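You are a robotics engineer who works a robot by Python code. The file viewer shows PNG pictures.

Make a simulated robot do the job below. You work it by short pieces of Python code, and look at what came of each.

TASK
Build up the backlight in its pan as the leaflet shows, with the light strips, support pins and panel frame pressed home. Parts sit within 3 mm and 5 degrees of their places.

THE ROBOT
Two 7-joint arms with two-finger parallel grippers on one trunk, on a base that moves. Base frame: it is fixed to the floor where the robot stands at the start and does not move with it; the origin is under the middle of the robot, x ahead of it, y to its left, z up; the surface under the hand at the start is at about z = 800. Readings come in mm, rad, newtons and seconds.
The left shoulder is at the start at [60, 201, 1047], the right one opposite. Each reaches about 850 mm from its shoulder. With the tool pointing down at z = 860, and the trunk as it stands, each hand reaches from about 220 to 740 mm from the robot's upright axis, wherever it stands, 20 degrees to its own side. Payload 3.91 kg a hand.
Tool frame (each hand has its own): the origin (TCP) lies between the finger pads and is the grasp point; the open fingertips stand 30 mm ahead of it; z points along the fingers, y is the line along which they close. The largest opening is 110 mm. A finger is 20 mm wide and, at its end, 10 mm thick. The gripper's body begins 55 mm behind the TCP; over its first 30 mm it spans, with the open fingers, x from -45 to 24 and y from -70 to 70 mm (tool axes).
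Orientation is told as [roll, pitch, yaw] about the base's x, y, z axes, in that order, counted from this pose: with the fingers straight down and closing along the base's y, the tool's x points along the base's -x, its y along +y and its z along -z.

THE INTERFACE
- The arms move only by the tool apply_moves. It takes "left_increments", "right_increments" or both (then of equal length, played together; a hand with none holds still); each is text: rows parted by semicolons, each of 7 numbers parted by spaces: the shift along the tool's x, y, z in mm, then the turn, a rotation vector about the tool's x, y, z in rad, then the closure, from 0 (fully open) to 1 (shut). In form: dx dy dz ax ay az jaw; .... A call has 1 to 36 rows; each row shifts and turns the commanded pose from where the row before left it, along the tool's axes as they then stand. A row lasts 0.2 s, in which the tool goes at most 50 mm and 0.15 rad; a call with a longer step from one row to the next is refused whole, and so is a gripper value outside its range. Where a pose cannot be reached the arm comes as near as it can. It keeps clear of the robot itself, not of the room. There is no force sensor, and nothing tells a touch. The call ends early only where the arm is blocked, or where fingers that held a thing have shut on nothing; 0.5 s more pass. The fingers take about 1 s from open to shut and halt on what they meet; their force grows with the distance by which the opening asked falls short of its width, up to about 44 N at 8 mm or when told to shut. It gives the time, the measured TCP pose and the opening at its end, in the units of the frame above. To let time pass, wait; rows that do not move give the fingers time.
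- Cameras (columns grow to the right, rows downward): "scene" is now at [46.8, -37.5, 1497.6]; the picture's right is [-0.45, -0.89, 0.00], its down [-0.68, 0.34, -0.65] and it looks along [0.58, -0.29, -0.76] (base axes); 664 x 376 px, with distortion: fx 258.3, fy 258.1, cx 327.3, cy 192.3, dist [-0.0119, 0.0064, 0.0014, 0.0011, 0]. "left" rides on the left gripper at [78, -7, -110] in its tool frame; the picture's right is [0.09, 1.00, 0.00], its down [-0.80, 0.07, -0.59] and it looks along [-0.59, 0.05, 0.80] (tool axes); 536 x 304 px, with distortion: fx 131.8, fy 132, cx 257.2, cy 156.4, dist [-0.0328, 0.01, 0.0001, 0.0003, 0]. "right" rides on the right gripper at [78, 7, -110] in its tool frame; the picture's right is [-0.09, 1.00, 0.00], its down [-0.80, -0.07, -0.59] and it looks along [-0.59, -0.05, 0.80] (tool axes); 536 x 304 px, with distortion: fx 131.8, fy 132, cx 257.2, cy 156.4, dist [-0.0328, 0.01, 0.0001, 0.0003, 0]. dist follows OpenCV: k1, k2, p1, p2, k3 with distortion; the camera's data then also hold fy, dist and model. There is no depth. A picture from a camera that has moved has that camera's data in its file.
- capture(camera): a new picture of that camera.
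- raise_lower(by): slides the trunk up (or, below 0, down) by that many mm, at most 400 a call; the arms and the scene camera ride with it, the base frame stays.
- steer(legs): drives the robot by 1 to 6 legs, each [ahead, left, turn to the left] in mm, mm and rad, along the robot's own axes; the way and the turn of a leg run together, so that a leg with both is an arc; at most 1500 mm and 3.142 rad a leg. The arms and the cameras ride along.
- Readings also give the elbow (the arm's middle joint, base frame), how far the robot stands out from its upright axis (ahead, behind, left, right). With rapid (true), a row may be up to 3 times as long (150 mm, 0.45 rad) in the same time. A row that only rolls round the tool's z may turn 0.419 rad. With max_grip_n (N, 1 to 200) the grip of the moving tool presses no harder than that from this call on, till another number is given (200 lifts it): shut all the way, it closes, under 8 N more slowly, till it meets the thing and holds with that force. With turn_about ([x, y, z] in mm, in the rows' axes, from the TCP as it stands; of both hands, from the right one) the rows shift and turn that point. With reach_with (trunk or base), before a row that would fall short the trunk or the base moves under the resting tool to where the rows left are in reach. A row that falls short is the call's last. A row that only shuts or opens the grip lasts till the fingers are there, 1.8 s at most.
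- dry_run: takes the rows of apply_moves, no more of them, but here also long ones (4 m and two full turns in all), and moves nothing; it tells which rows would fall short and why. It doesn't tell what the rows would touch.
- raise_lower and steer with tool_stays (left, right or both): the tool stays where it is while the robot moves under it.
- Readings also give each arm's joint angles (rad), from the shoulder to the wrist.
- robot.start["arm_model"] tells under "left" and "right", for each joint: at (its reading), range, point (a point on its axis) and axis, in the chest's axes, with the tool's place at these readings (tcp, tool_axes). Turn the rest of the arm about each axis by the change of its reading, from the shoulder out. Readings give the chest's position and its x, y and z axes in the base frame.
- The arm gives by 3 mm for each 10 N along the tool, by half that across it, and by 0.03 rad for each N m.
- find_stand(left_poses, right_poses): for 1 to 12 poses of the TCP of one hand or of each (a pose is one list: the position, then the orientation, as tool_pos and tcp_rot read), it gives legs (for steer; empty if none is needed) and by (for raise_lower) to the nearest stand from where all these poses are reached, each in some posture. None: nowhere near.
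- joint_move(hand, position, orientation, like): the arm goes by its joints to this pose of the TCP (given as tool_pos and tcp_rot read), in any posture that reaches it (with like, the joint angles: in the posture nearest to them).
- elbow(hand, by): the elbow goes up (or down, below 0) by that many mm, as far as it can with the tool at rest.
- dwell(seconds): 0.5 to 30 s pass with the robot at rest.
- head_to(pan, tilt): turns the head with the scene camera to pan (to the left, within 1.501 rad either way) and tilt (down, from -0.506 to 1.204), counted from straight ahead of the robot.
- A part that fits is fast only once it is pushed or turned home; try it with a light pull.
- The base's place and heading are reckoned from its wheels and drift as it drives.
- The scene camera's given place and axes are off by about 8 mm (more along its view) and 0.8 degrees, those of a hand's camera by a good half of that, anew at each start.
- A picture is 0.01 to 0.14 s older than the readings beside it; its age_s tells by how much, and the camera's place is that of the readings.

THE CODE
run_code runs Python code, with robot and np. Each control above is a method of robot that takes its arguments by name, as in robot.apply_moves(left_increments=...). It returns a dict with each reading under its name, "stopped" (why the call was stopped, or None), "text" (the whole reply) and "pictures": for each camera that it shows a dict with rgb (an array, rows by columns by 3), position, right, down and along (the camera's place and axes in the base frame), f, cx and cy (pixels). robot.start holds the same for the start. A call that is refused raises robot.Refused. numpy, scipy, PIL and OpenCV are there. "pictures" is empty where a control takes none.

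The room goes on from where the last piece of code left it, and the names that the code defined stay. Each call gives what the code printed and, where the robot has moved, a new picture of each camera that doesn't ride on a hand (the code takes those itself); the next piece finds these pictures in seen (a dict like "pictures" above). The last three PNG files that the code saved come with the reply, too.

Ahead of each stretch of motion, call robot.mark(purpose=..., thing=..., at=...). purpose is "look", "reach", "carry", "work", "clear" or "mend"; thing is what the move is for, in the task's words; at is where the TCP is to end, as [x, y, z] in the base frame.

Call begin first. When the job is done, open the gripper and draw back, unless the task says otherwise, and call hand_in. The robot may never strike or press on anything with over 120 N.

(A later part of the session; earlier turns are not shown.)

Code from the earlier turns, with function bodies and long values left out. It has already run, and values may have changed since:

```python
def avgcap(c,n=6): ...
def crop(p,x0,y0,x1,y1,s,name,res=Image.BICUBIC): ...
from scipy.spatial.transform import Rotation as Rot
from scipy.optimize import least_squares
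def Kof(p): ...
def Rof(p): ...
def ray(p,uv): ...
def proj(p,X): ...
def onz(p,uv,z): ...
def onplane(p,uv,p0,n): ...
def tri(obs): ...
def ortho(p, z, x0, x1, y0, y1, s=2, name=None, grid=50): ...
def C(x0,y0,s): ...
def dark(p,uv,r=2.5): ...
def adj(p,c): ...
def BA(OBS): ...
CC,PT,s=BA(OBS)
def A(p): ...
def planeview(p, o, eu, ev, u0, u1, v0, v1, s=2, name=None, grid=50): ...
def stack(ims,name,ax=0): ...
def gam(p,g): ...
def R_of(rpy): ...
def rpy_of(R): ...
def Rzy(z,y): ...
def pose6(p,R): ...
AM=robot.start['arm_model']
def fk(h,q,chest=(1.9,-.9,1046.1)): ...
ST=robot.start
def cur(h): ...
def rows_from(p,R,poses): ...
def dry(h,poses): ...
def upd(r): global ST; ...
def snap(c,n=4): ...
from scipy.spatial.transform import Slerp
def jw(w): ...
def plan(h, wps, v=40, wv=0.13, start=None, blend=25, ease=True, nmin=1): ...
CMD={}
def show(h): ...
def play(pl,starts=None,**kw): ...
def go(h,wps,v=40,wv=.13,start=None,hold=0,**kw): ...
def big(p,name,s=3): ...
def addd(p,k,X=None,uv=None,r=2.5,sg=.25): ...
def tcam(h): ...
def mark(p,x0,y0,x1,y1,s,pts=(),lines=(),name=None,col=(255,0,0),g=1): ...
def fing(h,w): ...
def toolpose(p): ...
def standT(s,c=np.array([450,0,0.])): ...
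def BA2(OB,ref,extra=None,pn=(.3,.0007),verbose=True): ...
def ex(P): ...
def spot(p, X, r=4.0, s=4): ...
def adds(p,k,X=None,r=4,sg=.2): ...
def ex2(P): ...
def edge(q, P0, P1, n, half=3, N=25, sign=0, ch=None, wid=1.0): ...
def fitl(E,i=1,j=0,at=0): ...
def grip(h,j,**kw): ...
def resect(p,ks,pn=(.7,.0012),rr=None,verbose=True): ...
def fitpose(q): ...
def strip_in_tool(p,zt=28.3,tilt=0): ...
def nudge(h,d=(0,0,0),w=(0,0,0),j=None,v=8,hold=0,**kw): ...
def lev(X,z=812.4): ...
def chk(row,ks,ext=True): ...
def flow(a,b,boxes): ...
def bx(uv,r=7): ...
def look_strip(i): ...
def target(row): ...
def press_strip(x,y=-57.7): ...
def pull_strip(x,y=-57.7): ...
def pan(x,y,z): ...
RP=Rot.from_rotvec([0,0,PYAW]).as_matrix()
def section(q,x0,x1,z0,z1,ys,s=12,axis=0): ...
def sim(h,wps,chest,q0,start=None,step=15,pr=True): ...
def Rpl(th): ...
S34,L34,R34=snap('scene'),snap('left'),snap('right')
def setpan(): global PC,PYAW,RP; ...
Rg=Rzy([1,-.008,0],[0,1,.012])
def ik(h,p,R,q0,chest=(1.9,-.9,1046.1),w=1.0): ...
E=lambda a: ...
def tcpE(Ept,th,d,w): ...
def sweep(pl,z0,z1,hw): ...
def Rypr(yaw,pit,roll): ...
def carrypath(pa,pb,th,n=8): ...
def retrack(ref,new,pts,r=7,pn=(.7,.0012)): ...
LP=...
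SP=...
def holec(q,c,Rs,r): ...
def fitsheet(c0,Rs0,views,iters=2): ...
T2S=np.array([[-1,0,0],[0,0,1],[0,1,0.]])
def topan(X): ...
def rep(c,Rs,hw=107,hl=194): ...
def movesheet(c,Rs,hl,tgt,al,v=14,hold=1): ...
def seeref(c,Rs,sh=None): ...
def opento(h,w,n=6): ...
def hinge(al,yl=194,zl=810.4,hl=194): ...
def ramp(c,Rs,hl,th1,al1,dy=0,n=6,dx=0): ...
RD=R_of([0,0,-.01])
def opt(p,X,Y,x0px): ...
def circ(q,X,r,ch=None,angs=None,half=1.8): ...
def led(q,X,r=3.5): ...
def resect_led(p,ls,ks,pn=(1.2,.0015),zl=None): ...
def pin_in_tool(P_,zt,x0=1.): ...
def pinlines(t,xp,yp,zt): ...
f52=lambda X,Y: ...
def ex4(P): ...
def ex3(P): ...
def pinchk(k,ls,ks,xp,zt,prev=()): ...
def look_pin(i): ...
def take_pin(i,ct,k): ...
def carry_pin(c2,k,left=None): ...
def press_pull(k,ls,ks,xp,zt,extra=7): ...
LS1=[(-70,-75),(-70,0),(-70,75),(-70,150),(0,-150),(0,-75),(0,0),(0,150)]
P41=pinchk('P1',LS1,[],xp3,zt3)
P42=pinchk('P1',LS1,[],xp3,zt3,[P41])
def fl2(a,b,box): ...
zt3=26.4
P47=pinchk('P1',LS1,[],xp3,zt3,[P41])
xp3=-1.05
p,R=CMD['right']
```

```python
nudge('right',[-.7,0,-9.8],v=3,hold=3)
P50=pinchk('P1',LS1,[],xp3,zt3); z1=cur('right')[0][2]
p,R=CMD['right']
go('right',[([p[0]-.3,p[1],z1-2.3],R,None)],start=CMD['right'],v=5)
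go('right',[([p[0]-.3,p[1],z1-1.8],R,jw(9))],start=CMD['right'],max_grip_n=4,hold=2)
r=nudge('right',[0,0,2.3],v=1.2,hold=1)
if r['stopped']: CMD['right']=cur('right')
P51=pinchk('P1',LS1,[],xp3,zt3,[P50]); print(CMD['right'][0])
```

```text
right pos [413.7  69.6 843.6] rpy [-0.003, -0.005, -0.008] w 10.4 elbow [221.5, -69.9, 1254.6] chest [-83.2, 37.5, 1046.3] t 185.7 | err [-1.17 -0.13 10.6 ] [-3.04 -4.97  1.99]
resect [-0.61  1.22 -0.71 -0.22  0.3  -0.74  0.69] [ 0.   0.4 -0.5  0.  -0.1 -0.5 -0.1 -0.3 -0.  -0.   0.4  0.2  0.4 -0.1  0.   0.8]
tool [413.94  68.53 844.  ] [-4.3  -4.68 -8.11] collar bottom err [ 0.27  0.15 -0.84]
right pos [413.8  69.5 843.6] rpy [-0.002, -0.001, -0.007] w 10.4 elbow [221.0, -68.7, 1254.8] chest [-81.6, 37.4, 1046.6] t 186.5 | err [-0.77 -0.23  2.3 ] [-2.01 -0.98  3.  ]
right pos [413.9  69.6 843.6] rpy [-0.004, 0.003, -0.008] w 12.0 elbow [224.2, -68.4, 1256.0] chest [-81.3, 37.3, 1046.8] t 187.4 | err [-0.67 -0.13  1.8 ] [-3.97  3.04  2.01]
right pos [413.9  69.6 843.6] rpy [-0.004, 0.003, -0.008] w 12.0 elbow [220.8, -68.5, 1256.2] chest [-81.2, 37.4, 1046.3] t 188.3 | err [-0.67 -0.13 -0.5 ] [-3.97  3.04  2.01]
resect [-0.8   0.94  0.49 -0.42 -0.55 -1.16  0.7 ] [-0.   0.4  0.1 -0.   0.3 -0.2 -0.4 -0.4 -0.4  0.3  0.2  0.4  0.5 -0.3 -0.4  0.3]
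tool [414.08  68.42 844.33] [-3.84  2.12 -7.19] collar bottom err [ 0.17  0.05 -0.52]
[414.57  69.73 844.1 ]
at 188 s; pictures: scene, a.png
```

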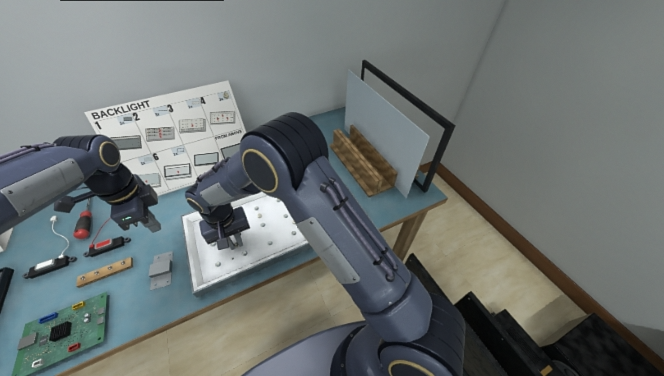

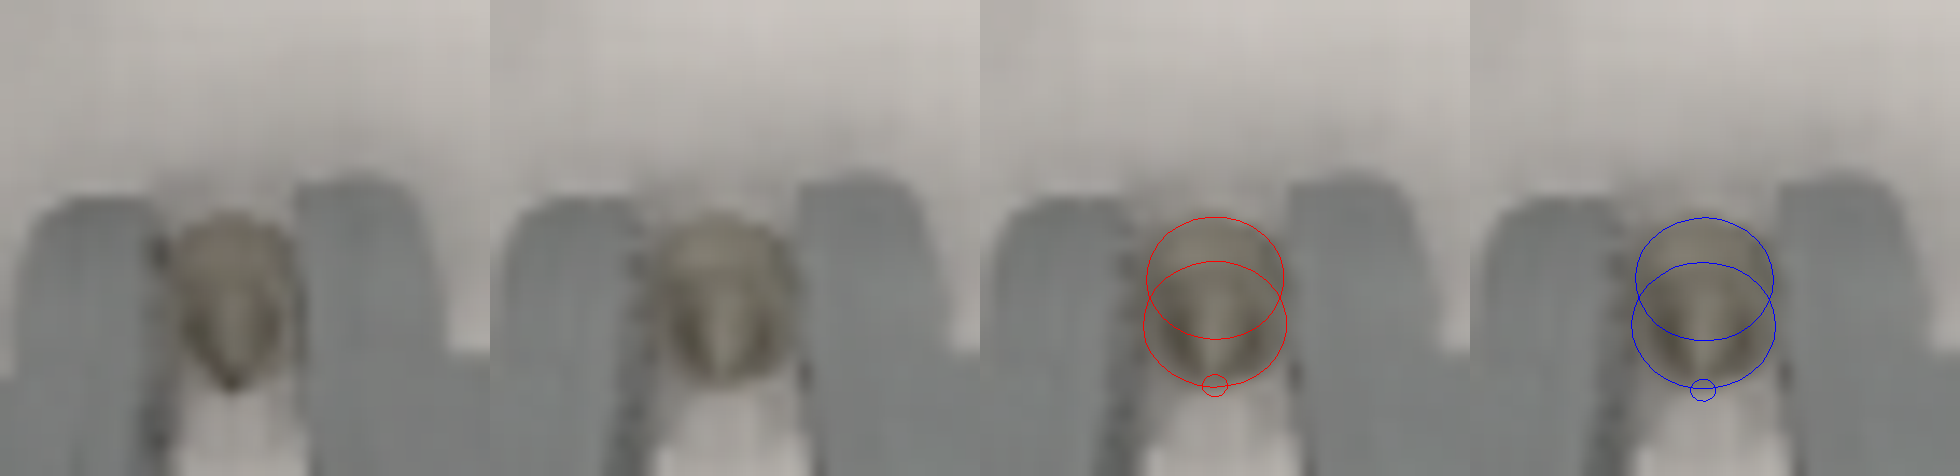

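```python
robot.mark(purpose='clear',thing='support pin',at=[414,69,880])
p,R=CMD['right']
go('right',[([p[0],p[1],843.3],RD,jw(30))],start=CMD['right'],max_grip_n=40,hold=2)
print([k for k in ST.keys()])
print(ST['right_joints'] if 'right_joints' in ST else None, np.array(AM['right']['range']))
P52=snap('right'); mark(P52,235,115,280,155,14,g=.7,name='a.png')
```

```text
right pos [413.6  70.2 843.3] rpy [-0.005, 0.005, -0.008] w 30.2 elbow [219.3, -66.5, 1256.1] chest [-81.4, 37.4, 1046.3] t 189.5 | err [-0.97  0.47  0.  ] [-4.95  5.04  2.01]
['stopped', 'text', 'time', 'left_tool_pos', 'left_tcp_rot', 'left_width', 'left_joint angles', 'left_elbow', 'right_tool_pos', 'right_tcp_rot', 'right_width', 'right_joint angles', 'right_elbow', 'trunk travel left (down, up)', 'robot x, y, heading', 'stands out', 'chest position', 'chest axes', 'head pan, tilt', 'pictures', 'arm_model', "left joints allow a turn about the tool's z of", 'stopped in row 4 (left hand)', "right joints allow a turn about the tool's z of"]
None [[-2.25  2.25]
 [-1.47  2.06]
 [-2.57  2.57]
 [ 0.03  2.65]
 [-2.86  2.86]
 [-2.01  2.01]
 [-3.    3.  ]]
at 190 s; pictures: scene, a.png
```

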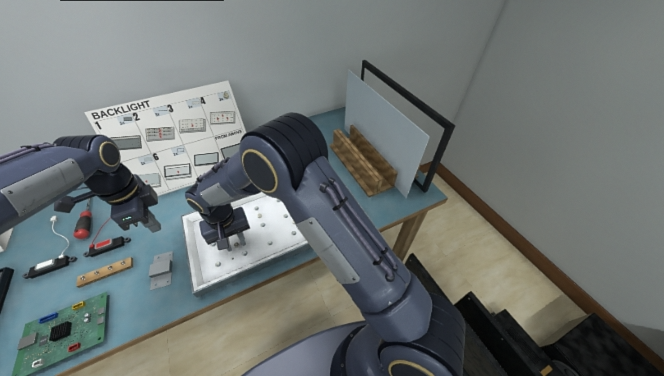

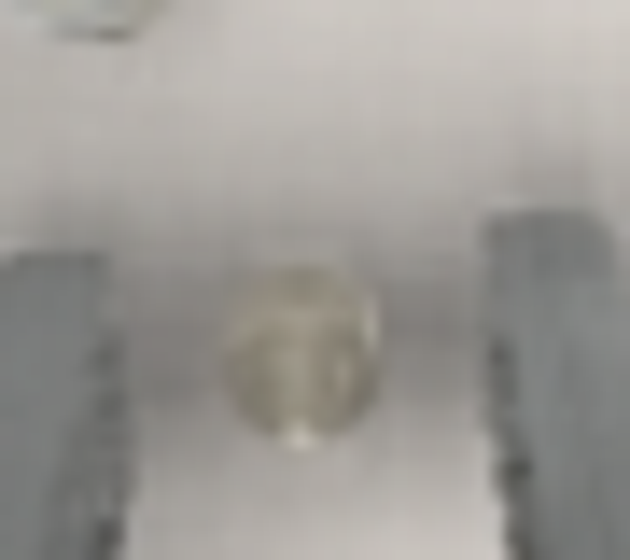

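```python
ch=np.array(ST['chest position']); q0=np.array(ST['right_joint angles']); print(q0, rpy_of(Rg))
def slerp(Ra,Rb_,u): return Slerp([0,1],Rot.from_matrix([Ra,Rb_]))(u).as_matrix()
p0=CMD['right'][0]
Wd=[(p0+[0,0,24],RD,None,12),(p0+[-6,-14,52],RD,None,25),(np.array([345,-200,960.]),slerp(RD,Rg,.3),None),(np.array([262,-385,990.]),slerp(RD,Rg,.7),None),(np.array([259,-478,992.]),Rg,None),(np.array([284,-479,940.]),Rg,None,20)]
q1=sim('right',Wd,ch,q0)
pa=np.array([344,-451,1030.]); th=.30
Ept=pan(0,214.5-429*np.cos(th),829+429*np.sin(th)+15); pb=tcpE(Ept,th,38,2); print(pb)
W2=[(np.array([344,-479,939.]),Rg,1),(np.array([344,-479,1030.]),Rg,1),(pa,Rg,1)]+carrypath(pa,pb,th)
q2=sim('right',W2,ch,q1)
r=dry('right',[(w[0],w[1],.7) for w in Wd+W2])
print(sweep(carrypath(pa,pb,th,24),-8,421,127))
```

```text
[-0.58  1.07 -0.17  1.41 -0.21  0.85  0.64] [ 1.57 -1.56 -1.58]
[415.  70. 867.] [-0.59  1.02 -0.17  1.4  -0.2   0.9   0.64] err 0.0 dq 0.02 margin 1.01 elbow [ 217.  -74. 1267.]
[409.  56. 895.] [-0.59  0.94 -0.18  1.45 -0.21  0.93  0.62] err 0.0 dq 0.04 margin 1.07 elbow [ 204.  -89. 1286.]
[ 345. -200.  960.] [-0.51  0.22 -0.56  2.21 -0.66  0.31  0.5 ] err 0.0 dq 0.06 margin 0.44 elbow [  42. -244. 1369.]
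[ 262. -385.  990.] [-0.72 -0.78 -1.38  2.37 -2.3   0.04  1.07] err 1.2 dq 0.53 margin 0.23 elbow [-201. -393. 1219.]
[ 259. -478.  992.] [-0.81 -1.31 -1.54  2.09 -2.51 -0.25  0.83] err 0.0 dq 0.09 margin 0.15 elbow [-247. -416. 1045.]
[ 284. -479.  940.] [-0.92 -1.45 -1.63  2.02 -2.56 -0.22  0.72] err 0.0 dq 0.05 margin 0.02 elbow [-225. -430.  993.]
[ 447.03 -209.05  969.37]
[ 344. -479.  939.] [-1.12 -1.45 -1.64  1.94 -2.16 -0.14  0.33] err 0.1 dq 0.10 margin 0.02 elbow [-170. -461.  981.]
[ 344. -479. 1030.] [-1.09 -1.26 -1.47  2.   -2.04 -0.06  0.45] err 0.0 dq 0.03 margin 0.04 elbow [-172. -467. 1046.]
[ 344. -451. 1030.] [-1.11 -1.41 -1.37  2.09 -2.12  0.13  0.44] err 0.0 dq 0.10 margin 0.05 elbow [-171. -463.  994.]
[ 357. -402. 1030.] [-1.14 -1.13 -1.56  2.08 -1.97 -0.18  0.68] err 0.0 dq 0.06 margin 0.10 elbow [-150. -475. 1085.]
[ 370. -357. 1028.] [-1.26 -0.91 -1.74  2.05 -2.02 -0.43  1.06] err 0.0 dq 0.07 margin 0.38 elbow [-106. -474. 1153.]
[ 383. -318. 1025.] [-1.42 -0.79 -1.91  1.99 -2.11 -0.62  1.44] err 0.0 dq 0.07 margin 0.58 elbow [ -58. -469. 1189.]
[ 396. -284. 1019.] [-1.62 -0.73 -2.07  1.9  -2.23 -0.76  1.8 ] err 0.0 dq 0.06 margin 0.49 elbow [ -11. -462. 1206.]
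[ 408. -255. 1011.] [-1.83 -0.72 -2.22  1.78 -2.35 -0.9   2.16] err 0.0 dq 0.07 margin 0.34 elbow [  35. -454. 1210.]
[ 421. -232. 1000.] [-2.03 -0.76 -2.36  1.64 -2.48 -1.05  2.49] err 0.0 dq 0.07 margin 0.21 elbow [  81. -444. 1206.]
[ 434. -216.  987.] [-2.2  -0.83 -2.45  1.46 -2.62 -1.21  2.67] err 0.0 dq 0.05 margin 0.05 elbow [ 124. -432. 1191.]
[ 447. -209.  969.] [-2.24 -0.96 -2.36  1.31 -2.85 -1.34  2.76] err 12.7 dq 0.10 margin 0.02 elbow [ 148. -435. 1155.]
every row is in reach
{'rack': 25, 'dif': 38, 'table': 13, 'leaf': 63, 'left': 44}
at 190 s; pictures: scene
```

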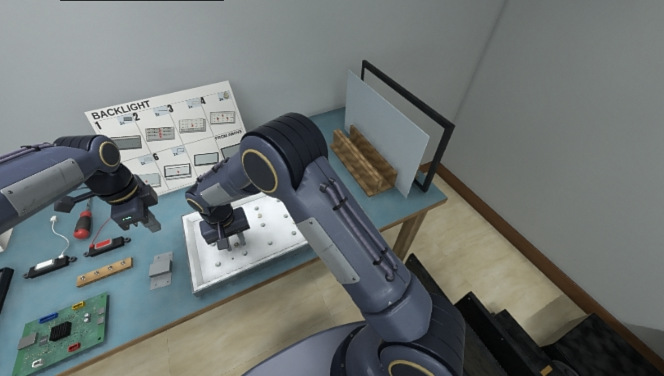

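```python
lo,hi=np.array(AM['right']['range']).T
def iks(h,p,R,q0,fix,val,chest):
    q0=np.clip(np.array(q0,float),lo+.02,hi-.02)
    def f(q):
        a,b,_=fk(h,q,chest); return np.r_[a-p,300*Rot.from_matrix(b@R.T).as_rotvec(),.3*(q-q0),50*(q[fix]-val)]
    s=least_squares(f,q0,bounds=(lo+.015,hi-.015)); return s.x,np.linalg.norm(s.fun[:6])
for P_ in ([270,-478,975],[284,-479,940],[344,-479,939],[344,-451,1030]):
    print(P_)
    for v in (1.6,1.8,2.0,2.15):
        q,e=iks('right',np.array(P_,float),Rg,[v,1.4,1.5,2.05,.3,.3,-2.],0,v,ch); print('  ',q,round(e,1),np.round(fk('right',q,ch)[2][3]))
```

```text
[270, -478, 975]
   [ 1.6   0.51  0.36  2.07  1.73  1.27 -2.94] 0.0 [ -28. -420. 1268.]
   [ 2.08  2.04  2.13  2.07 -1.46  0.72 -0.61] 3.4 [-168. -358.  811.]
   [ 2.09  2.04  2.12  2.07 -1.45  0.71 -0.61] 1.1 [-171. -357.  812.]
   [ 2.15  1.95  2.01  2.07 -1.36  0.58 -0.65] 0.0 [-194. -369.  840.]
[284, -479, 940]
   [ 1.56  0.62  0.35  2.01  1.73  1.24 -2.99] 5.8 [ -20. -444. 1236.]
   [ 1.77  0.69  0.62  2.    1.64  1.09 -2.99] 8.8 [ -64. -451. 1220.]
   [ 2.12  1.05  1.18  2.01  1.36  0.62 -2.99] 3.7 [-175. -457. 1120.]
   [ 2.15  1.13  1.25  2.02  1.31  0.52 -2.99] 0.1 [-191. -453. 1095.]
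[344, -479, 939]
   [ 2.01  1.36  1.43  1.92  1.22  0.23 -2.99] 3.8 [-162. -470. 1010.]
   [ 2.01  1.38  1.44  1.93  1.21  0.21 -2.99] 1.9 [-164. -468. 1004.]
   [ 2.02  1.39  1.45  1.94  1.2   0.2  -2.99] 0.2 [-167. -466. 1000.]
   [ 2.03  1.54  1.57  1.94  0.17  0.08 -2.06] 0.9 [-173. -452.  952.]
[344, -451, 1030]
   [ 1.96  1.61  1.91  2.09  1.19 -0.35 -2.99] 6.3 [-151. -453.  926.]
   [ 1.98  1.57  1.88  2.09  1.22 -0.3  -2.99] 3.2 [-158. -455.  941.]
   [ 2.    1.52  1.84  2.09  1.25 -0.24 -2.99] 0.1 [-164. -458.  956.]
   [ 2.06  1.11  1.57  2.09 -1.23 -0.22 -0.27] 0.8 [-166. -466. 1096.]
at 190 s; pictures: none, as the robot has not moved
```

```python
robot.mark(purpose='reach',thing='diffuser plate',at=[344,-479,939])
r=go('right',Wd,start=CMD['right'],hold=1)
print(ST['right_joint angles'])
D0=snap('right',8); big(D0,'a.png',3); S53=snap('scene',8); L53=snap('left',8); big(L53,'b.png',3)
```

```text
right pos [ 285.8 -479.4  940.8] rpy [1.228, -1.555, -1.234] w 30.2 elbow [-128.9, -459.6, 1174.2] chest [-82.9, 35.0, 1046.3] t 196.1 | err [ 1.8 -0.4  0.8] [2.91 5.29 2.03]
[-1.168, -0.852, -2.203, 2.023, -1.58, -0.848, 0.079]
at 196 s; pictures: scene, a.png, b.png
```

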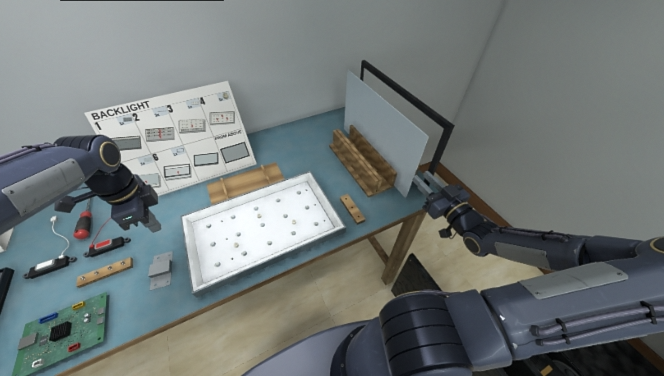

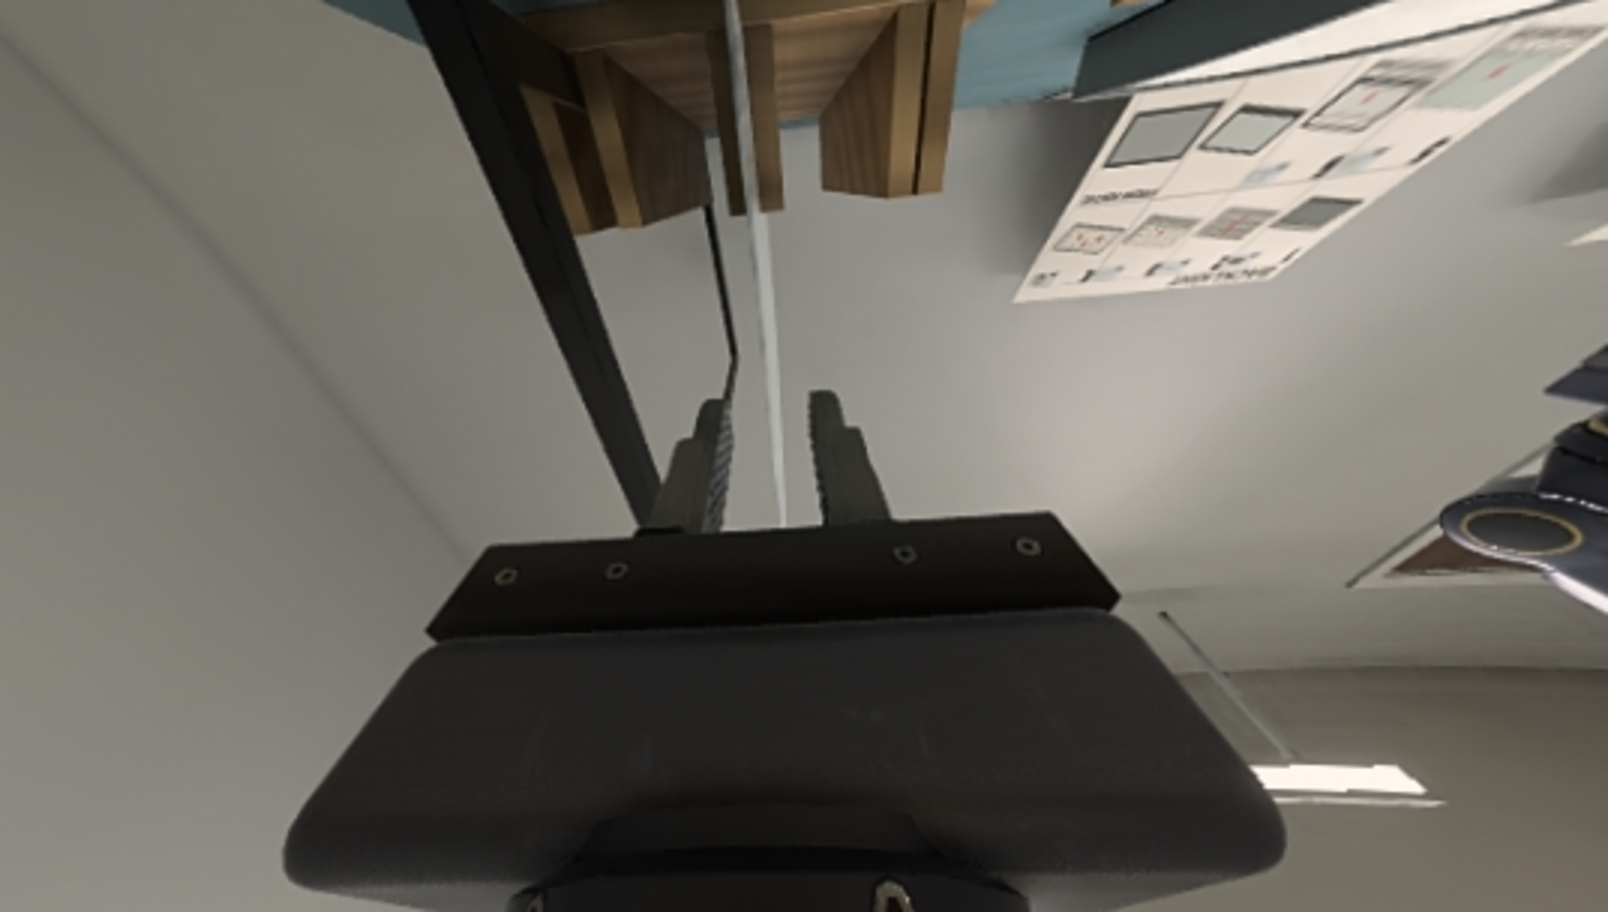

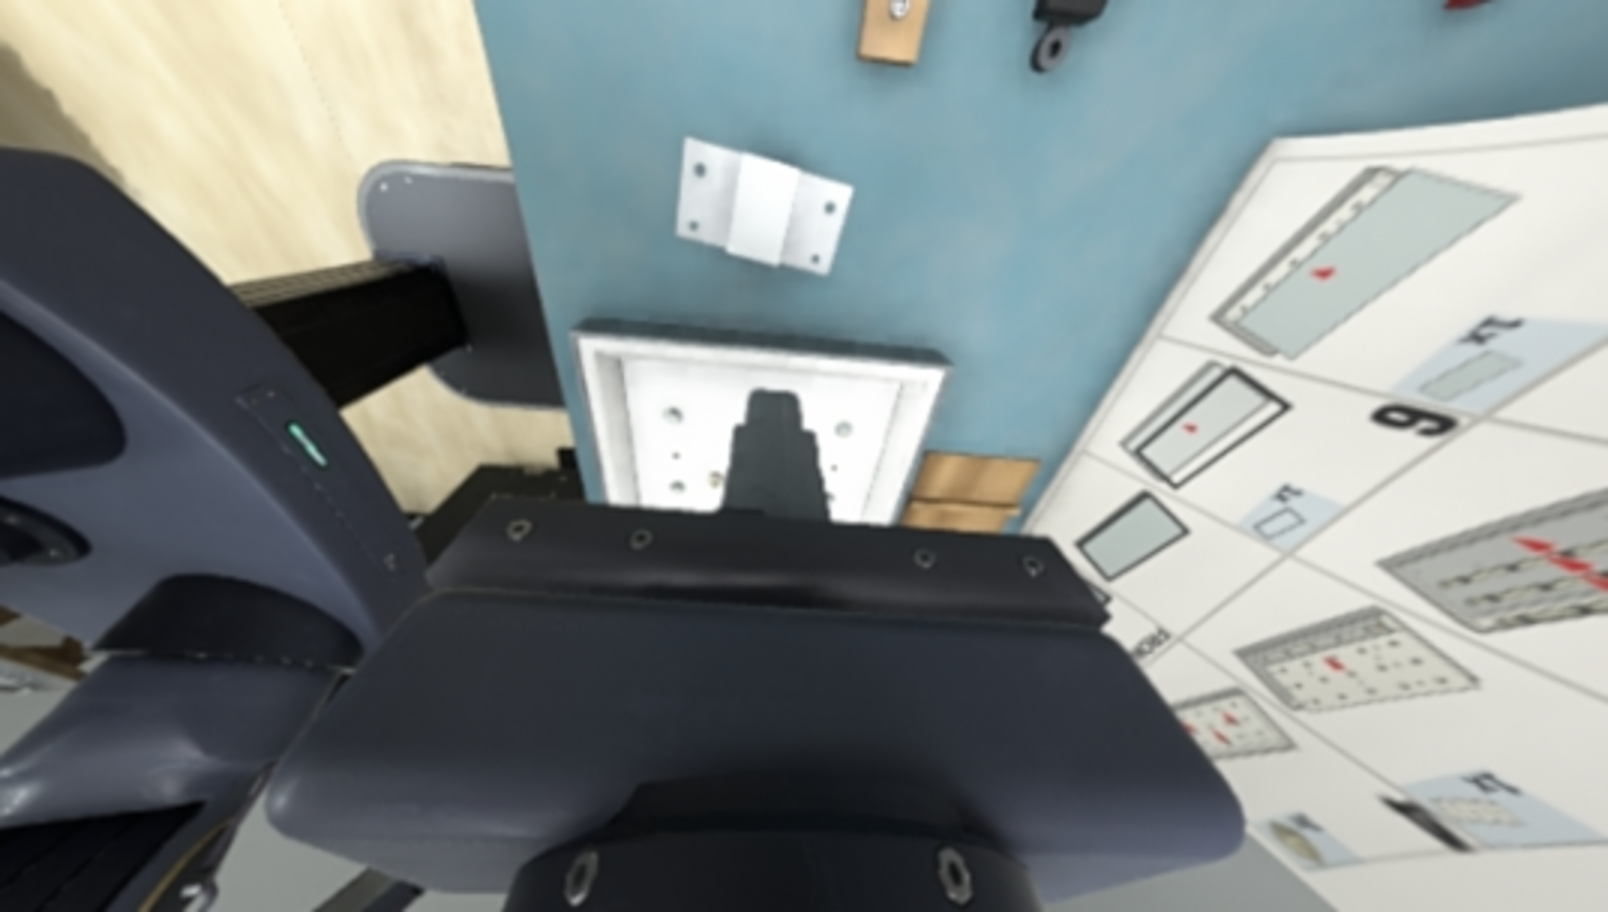

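```python
q=A(D0)
for sgn in (1,-1):
    E=edge(q,[334,-477,850],[334,-481,1030],[0,1,0],half=6,N=19,sign=sgn); print(sgn,fitl(E,2,1,939)); print(E[::3,1].round(1))
im1=planeview(gam(q,.6),[334,0,0],[0,-1,0],[0,0,1],430,590,815,1060,4,grid=20)
im2=planeview(gam(q,.4),[325,0,0],[0,-1,0],[0,0,1],510,580,815,915,10,grid=10)
stack([im1,im2],'a.png',1)
qs=retrack(S34,S53,SP)
a=np.linspace(0,2*np.pi,30)
ls=[proj(qs,PT[k]+np.c_[r*np.cos(a),r*np.sin(a),0*a+z]) for r,z in ((6,2.3),(1,20.3)) for k in ('P1','P2','P3')]
stack([mark(S53,215,195,315,260,10,g=1.6),mark(S53,215,195,315,260,10,lines=ls,g=1.6)],'b.png',1)
```

```text
1 (np.float64(-481.4016940414203), np.float64(-21.430376261856825), np.float64(0.3415808906783582))
[-481.5 -479.8 -480.5 -481.4 -482.3 -482.6 -477.4]
-1 (np.float64(-476.9104491777599), np.float64(-30.415440214636757), np.float64(0.5060740216573549))
[-477.1 -475.2 -475.4 -476.5 -477.7 -478.8 -477.1]
retrack [ 2.08 -0.09  0.27 -0.32 -1.71  0.65] 44.2
at 196 s; pictures: a.png, b.png
```

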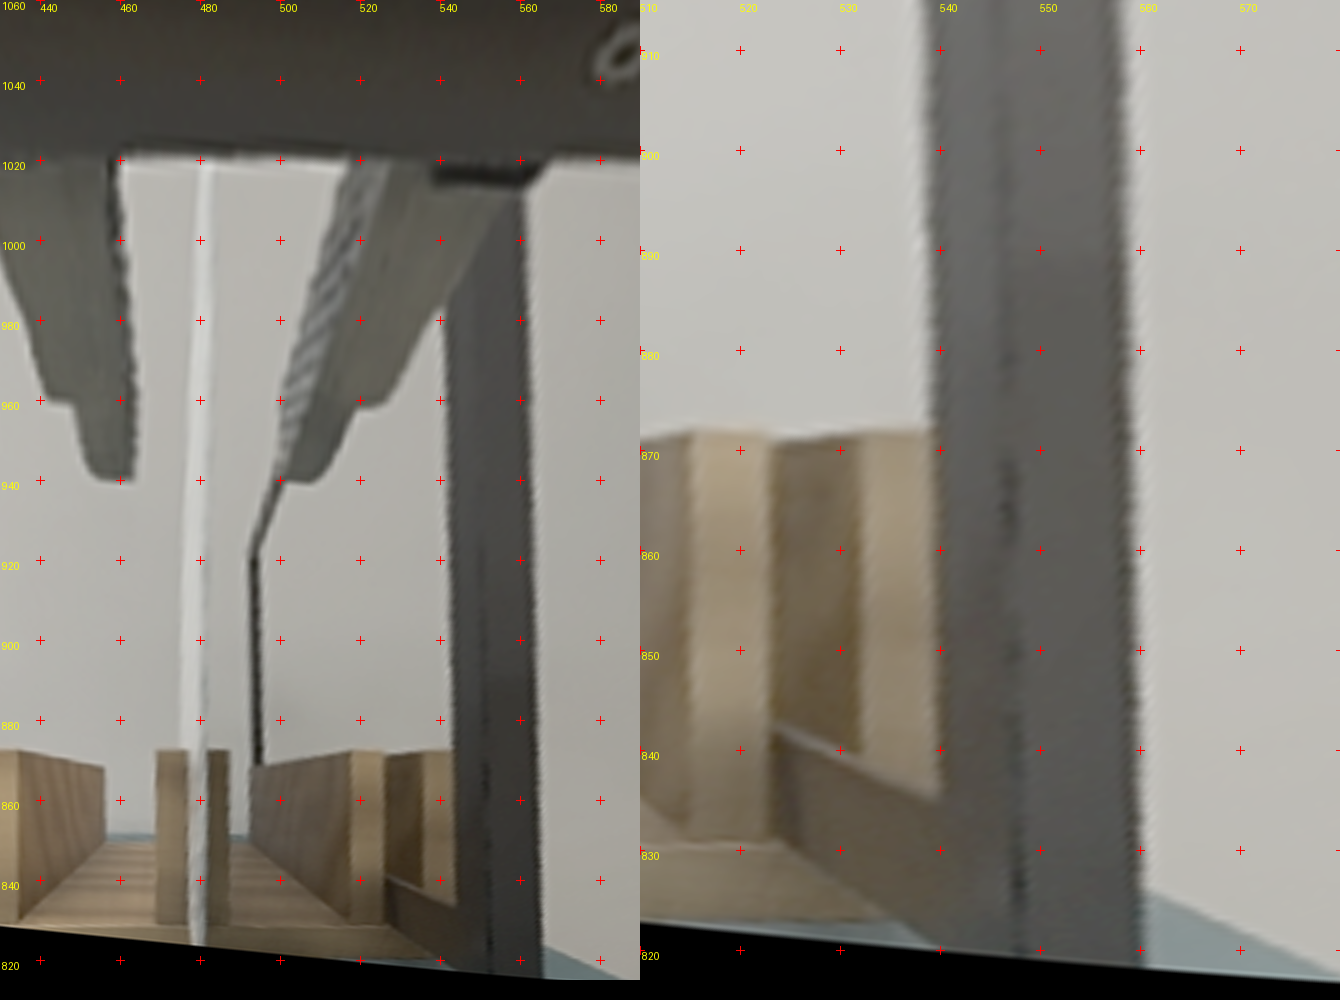

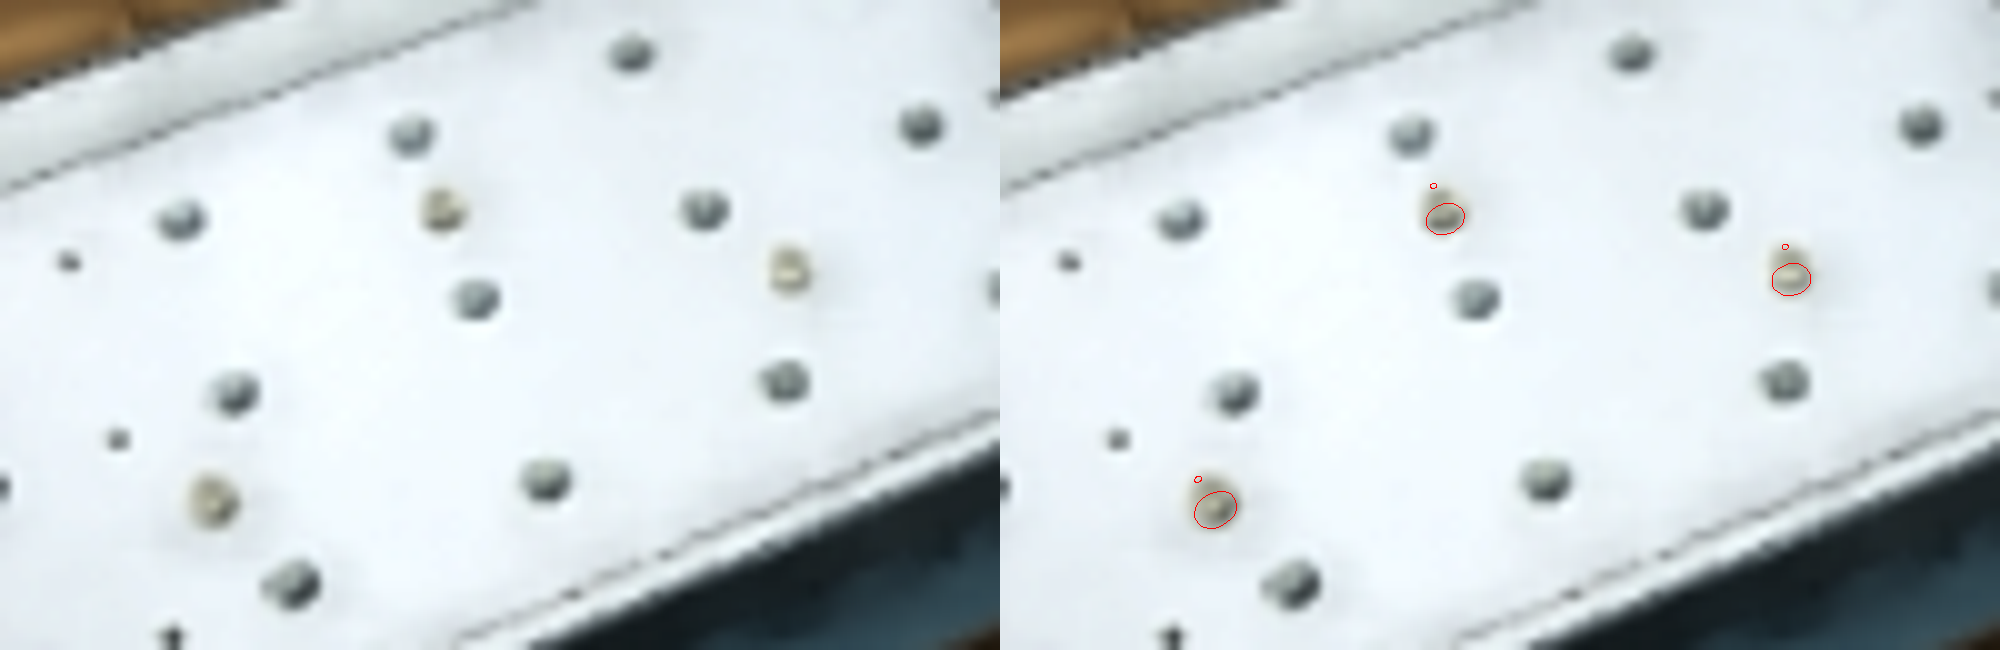

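```python
Rgd=Rzy([1,-.009,0],[0,1,.015])
r=go('right',[([345,-479.3,938.5],Rgd,jw(24))],start=CMD['right'],v=18,hold=1)
D1=snap('right',8)
q=A(D1); p,R=cur('right')
for sgn in (1,-1):
    E=edge(q,[334,-477,845],[334,-479,925],[0,1,0],half=5,N=9,sign=sgn); print(sgn,fitl(E,2,1,939))
big(gam(D1,.6),'a.png',3)
```

```text
right pos [ 345.  -479.9  937.4] rpy [1.669, -1.558, -1.677] w 23.1 elbow [-93.5, -479.6, 1151.3] chest [-82.7, 34.9, 1046.3] t 197.4 | err [ 0.  -0.6 -1.1] [-2.28 -1.24  0.99]
1 (np.float64(-480.50982320871816), np.float64(14.660111331622392), np.float64(0.4942902085270475))
-1 (np.float64(-484.43101208674557), np.float64(-77.05230220188156), np.float64(0.5546082063568178))
at 197 s; pictures: scene, a.png
```

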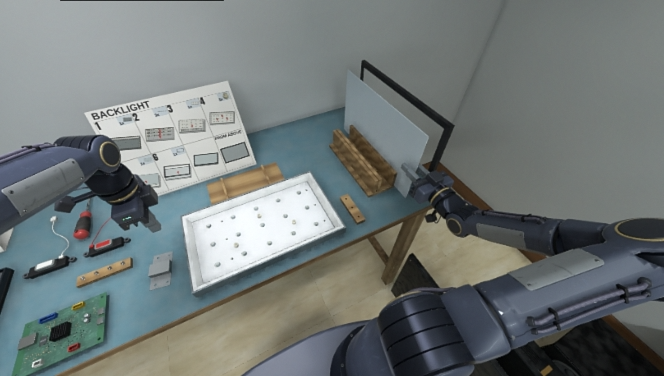

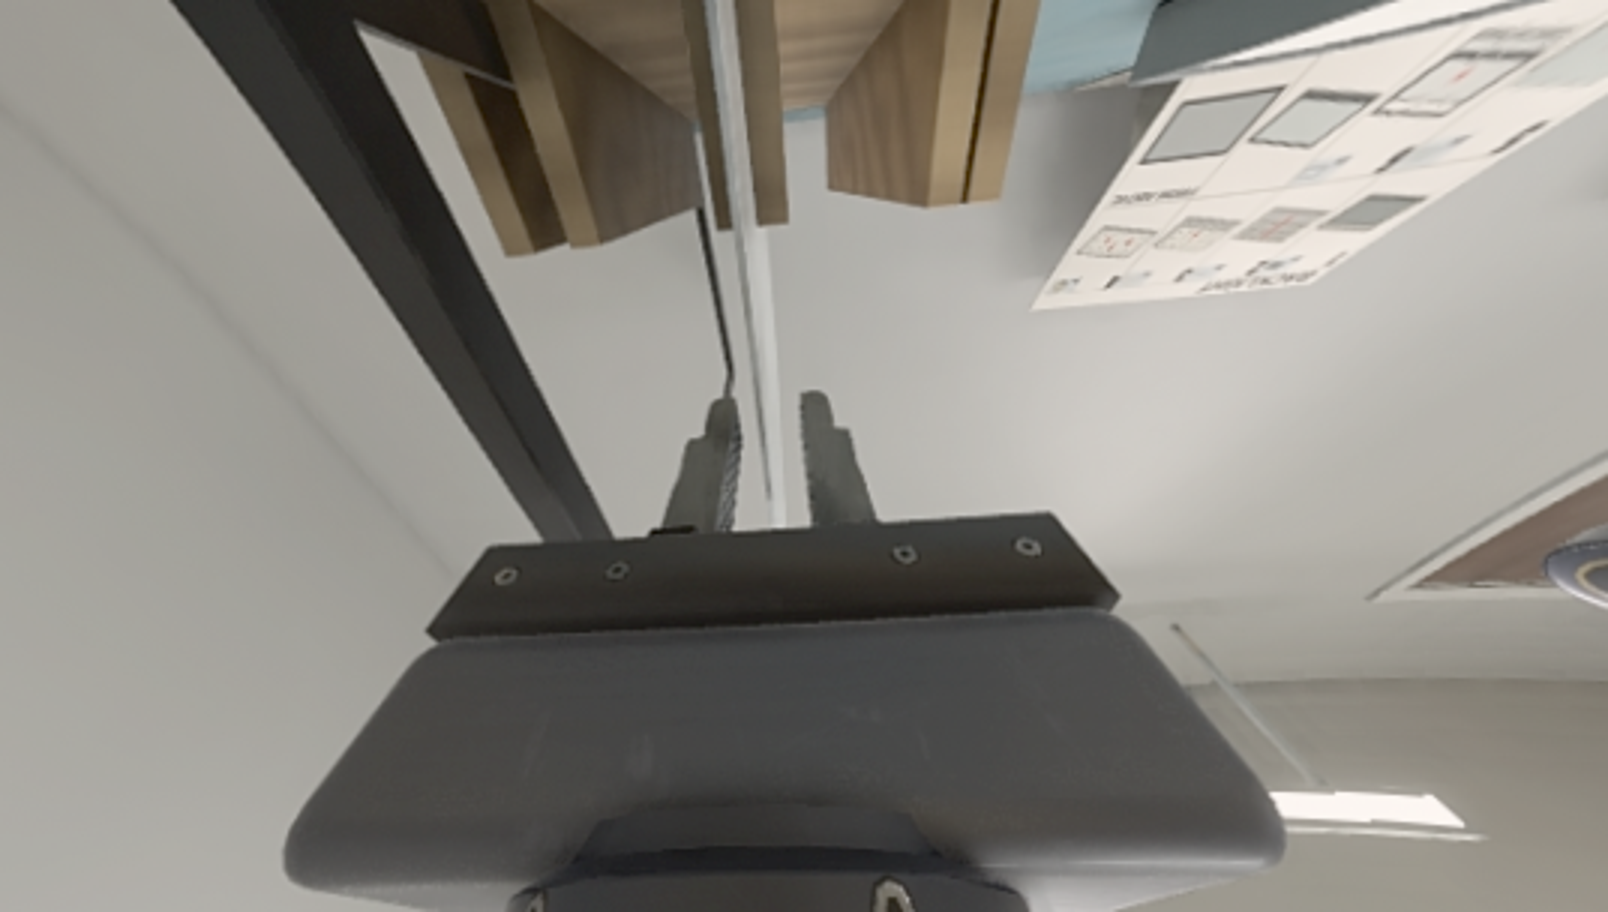

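```python
grip('right',1,max_grip_n=200)
S54=snap('scene',8); D2=snap('right',8); G54=cur('right')
robot.mark(purpose='carry',thing='diffuser plate',at=[447,-209,955])
nudge('right',[0,-.3,20],v=7,hold=1)
S55=snap('scene',8); G55=cur('right')
def rect(c,Rs,hw,hl,z=0): return np.array([c+Rs@[a*hw,b*hl,z] for a,b in ((-1,-1),(1,-1),(1,1),(-1,1),(-1,-1))])
def poly(X,n=8): return np.concatenate([np.linspace(X[i],X[i+1],n) for i in range(len(X)-1)])
print(T2S)
def sheet_of(G,off): p,R=G; return p+R@off,R@T2S
off=np.array([-1.5,0,214.5-11])
ims=[]
for S_,G in ((S54,G54),(S55,G55)):
    qs=retrack(S34,S_,SP); c,Rs=sheet_of(G,off)
    ims.append(mark(S_,335,50,465,205,7,lines=[proj(qs,poly(rect(c,Rs,127,214.5,1)))]))
stack(ims,'a.png',1)
```

```text
right pos [ 343.6 -480.2  938.8] rpy [1.593, -1.559, -1.601] w 1.7 elbow [-93.5, -479.6, 1151.3] chest [-82.8, 34.9, 1046.3] t 198.0 | err [-1.4 -0.9  0.3] [-3.21 -0.23  1.  ]
right pos [ 345.2 -480.9  957.2] rpy [1.296, -1.556, -1.305] w 1.6 elbow [-93.8, -473.3, 1167.7] chest [-82.6, 34.8, 1046.3] t 199.5 | err [ 0.2 -1.3 -1.3] [-0.72  4.02  0.03]
[[-1.  0.  0.]
 [ 0.  0.  1.]
 [ 0.  1.  0.]]
retrack [ 1.29 -0.22 -0.45 -0.24 -0.56  0.54] 55.3
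retrack [ 1.24 -0.37 -1.45 -0.6   0.38  1.19] 43.7
at 199 s; pictures: scene, a.png
```

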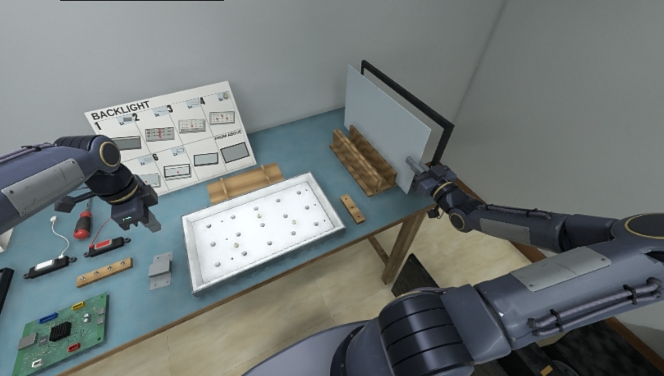

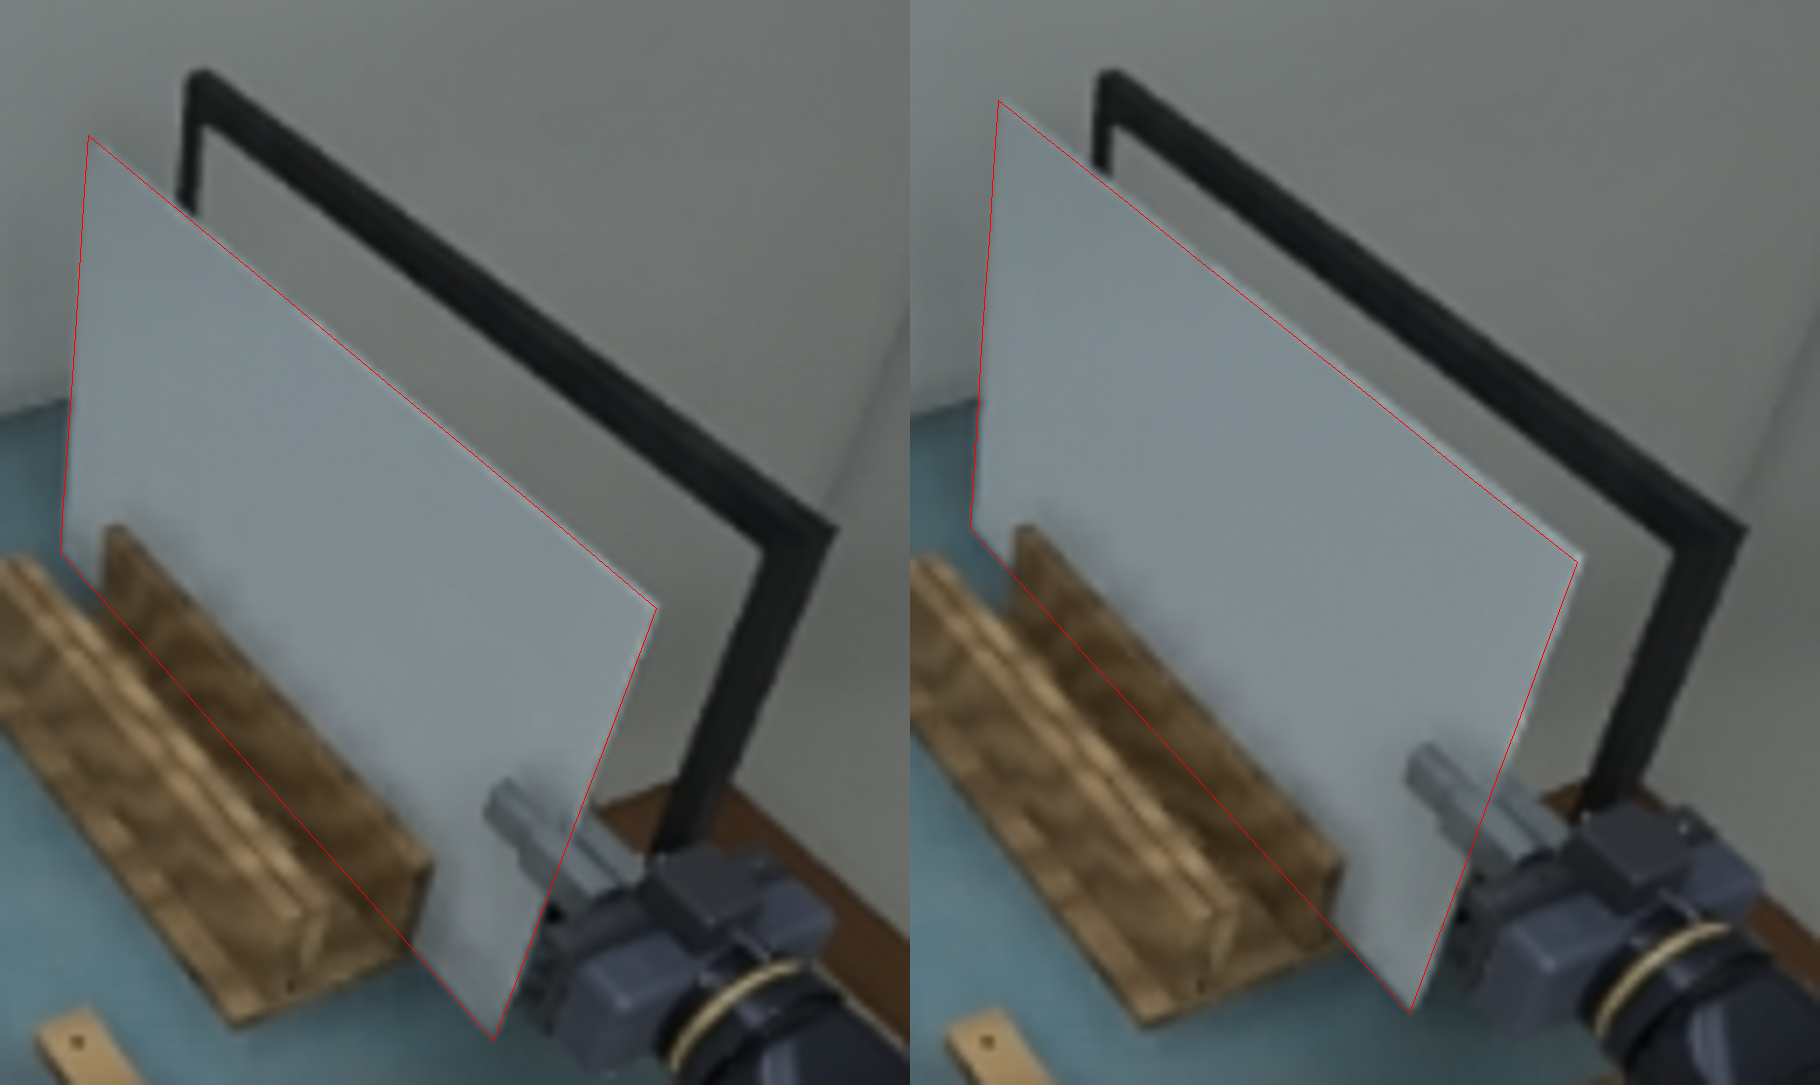

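```python
print(SP); print(LP)
print(flow(S34,S55,[bx(uv,7) for uv,z in SP]))
L55=snap('left',12)
stack([mark(S55,0,60,470,376,2,pts=[uv for uv,z in SP]),mark(L34,100,0,436,200,3,pts=[uv for uv,z in LP])],'a.png',1)
q=A(L55); ls=[proj(q,poly(rect(pan(0,0,z),RP,a,b))) for a,b,z in ((131,218.5,831.5),(128,215.5,831.5),(120,207,829),(108,195.3,810))]
stack([mark(L55,180,95,330,178,12,g=1.5),mark(L55,180,95,330,178,12,lines=ls,pts=[proj(q,pan(x,y,814)) for x in(-70,70) for y in (75,150)],g=1.5)],'b.png',0)
```

```text
[(array([358.17, 215.17]), 822), (array([352.17, 205.83]), 822), (array([194.5 , 292.83]), 828), (array([344.83, 227.17]), 830), (array([159.5 , 268.83]), 820), (array([122.17, 262.83]), 815), (array([ 82.17, 277.83]), 815), (array([446.17, 198.17]), 800), (array([ 81.17, 232.83]), 815)]
[(array([231.83,   7.5 ]), 802), (array([229.5,  33.5]), 802), (array([283.5 ,  24.83]), 802), (array([277.17,  48.5 ]), 802), (array([182.17,  76.17]), 831), (array([329.83,  92.17]), 831), (array([360.5, 134.5]), 804), (array([350.17, 153.83]), 810)]
[[-4.06 -5.36]
 [-1.14 -1.16]
 [-0.34  0.2 ]
 [-0.19 -0.02]
 [-0.04  0.07]
 [ 0.01  0.06]
 [-0.06  0.1 ]
 [-0.78 -0.72]
 [ 0.02  0.1 ]]
at 199 s; pictures: a.png, b.png
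```

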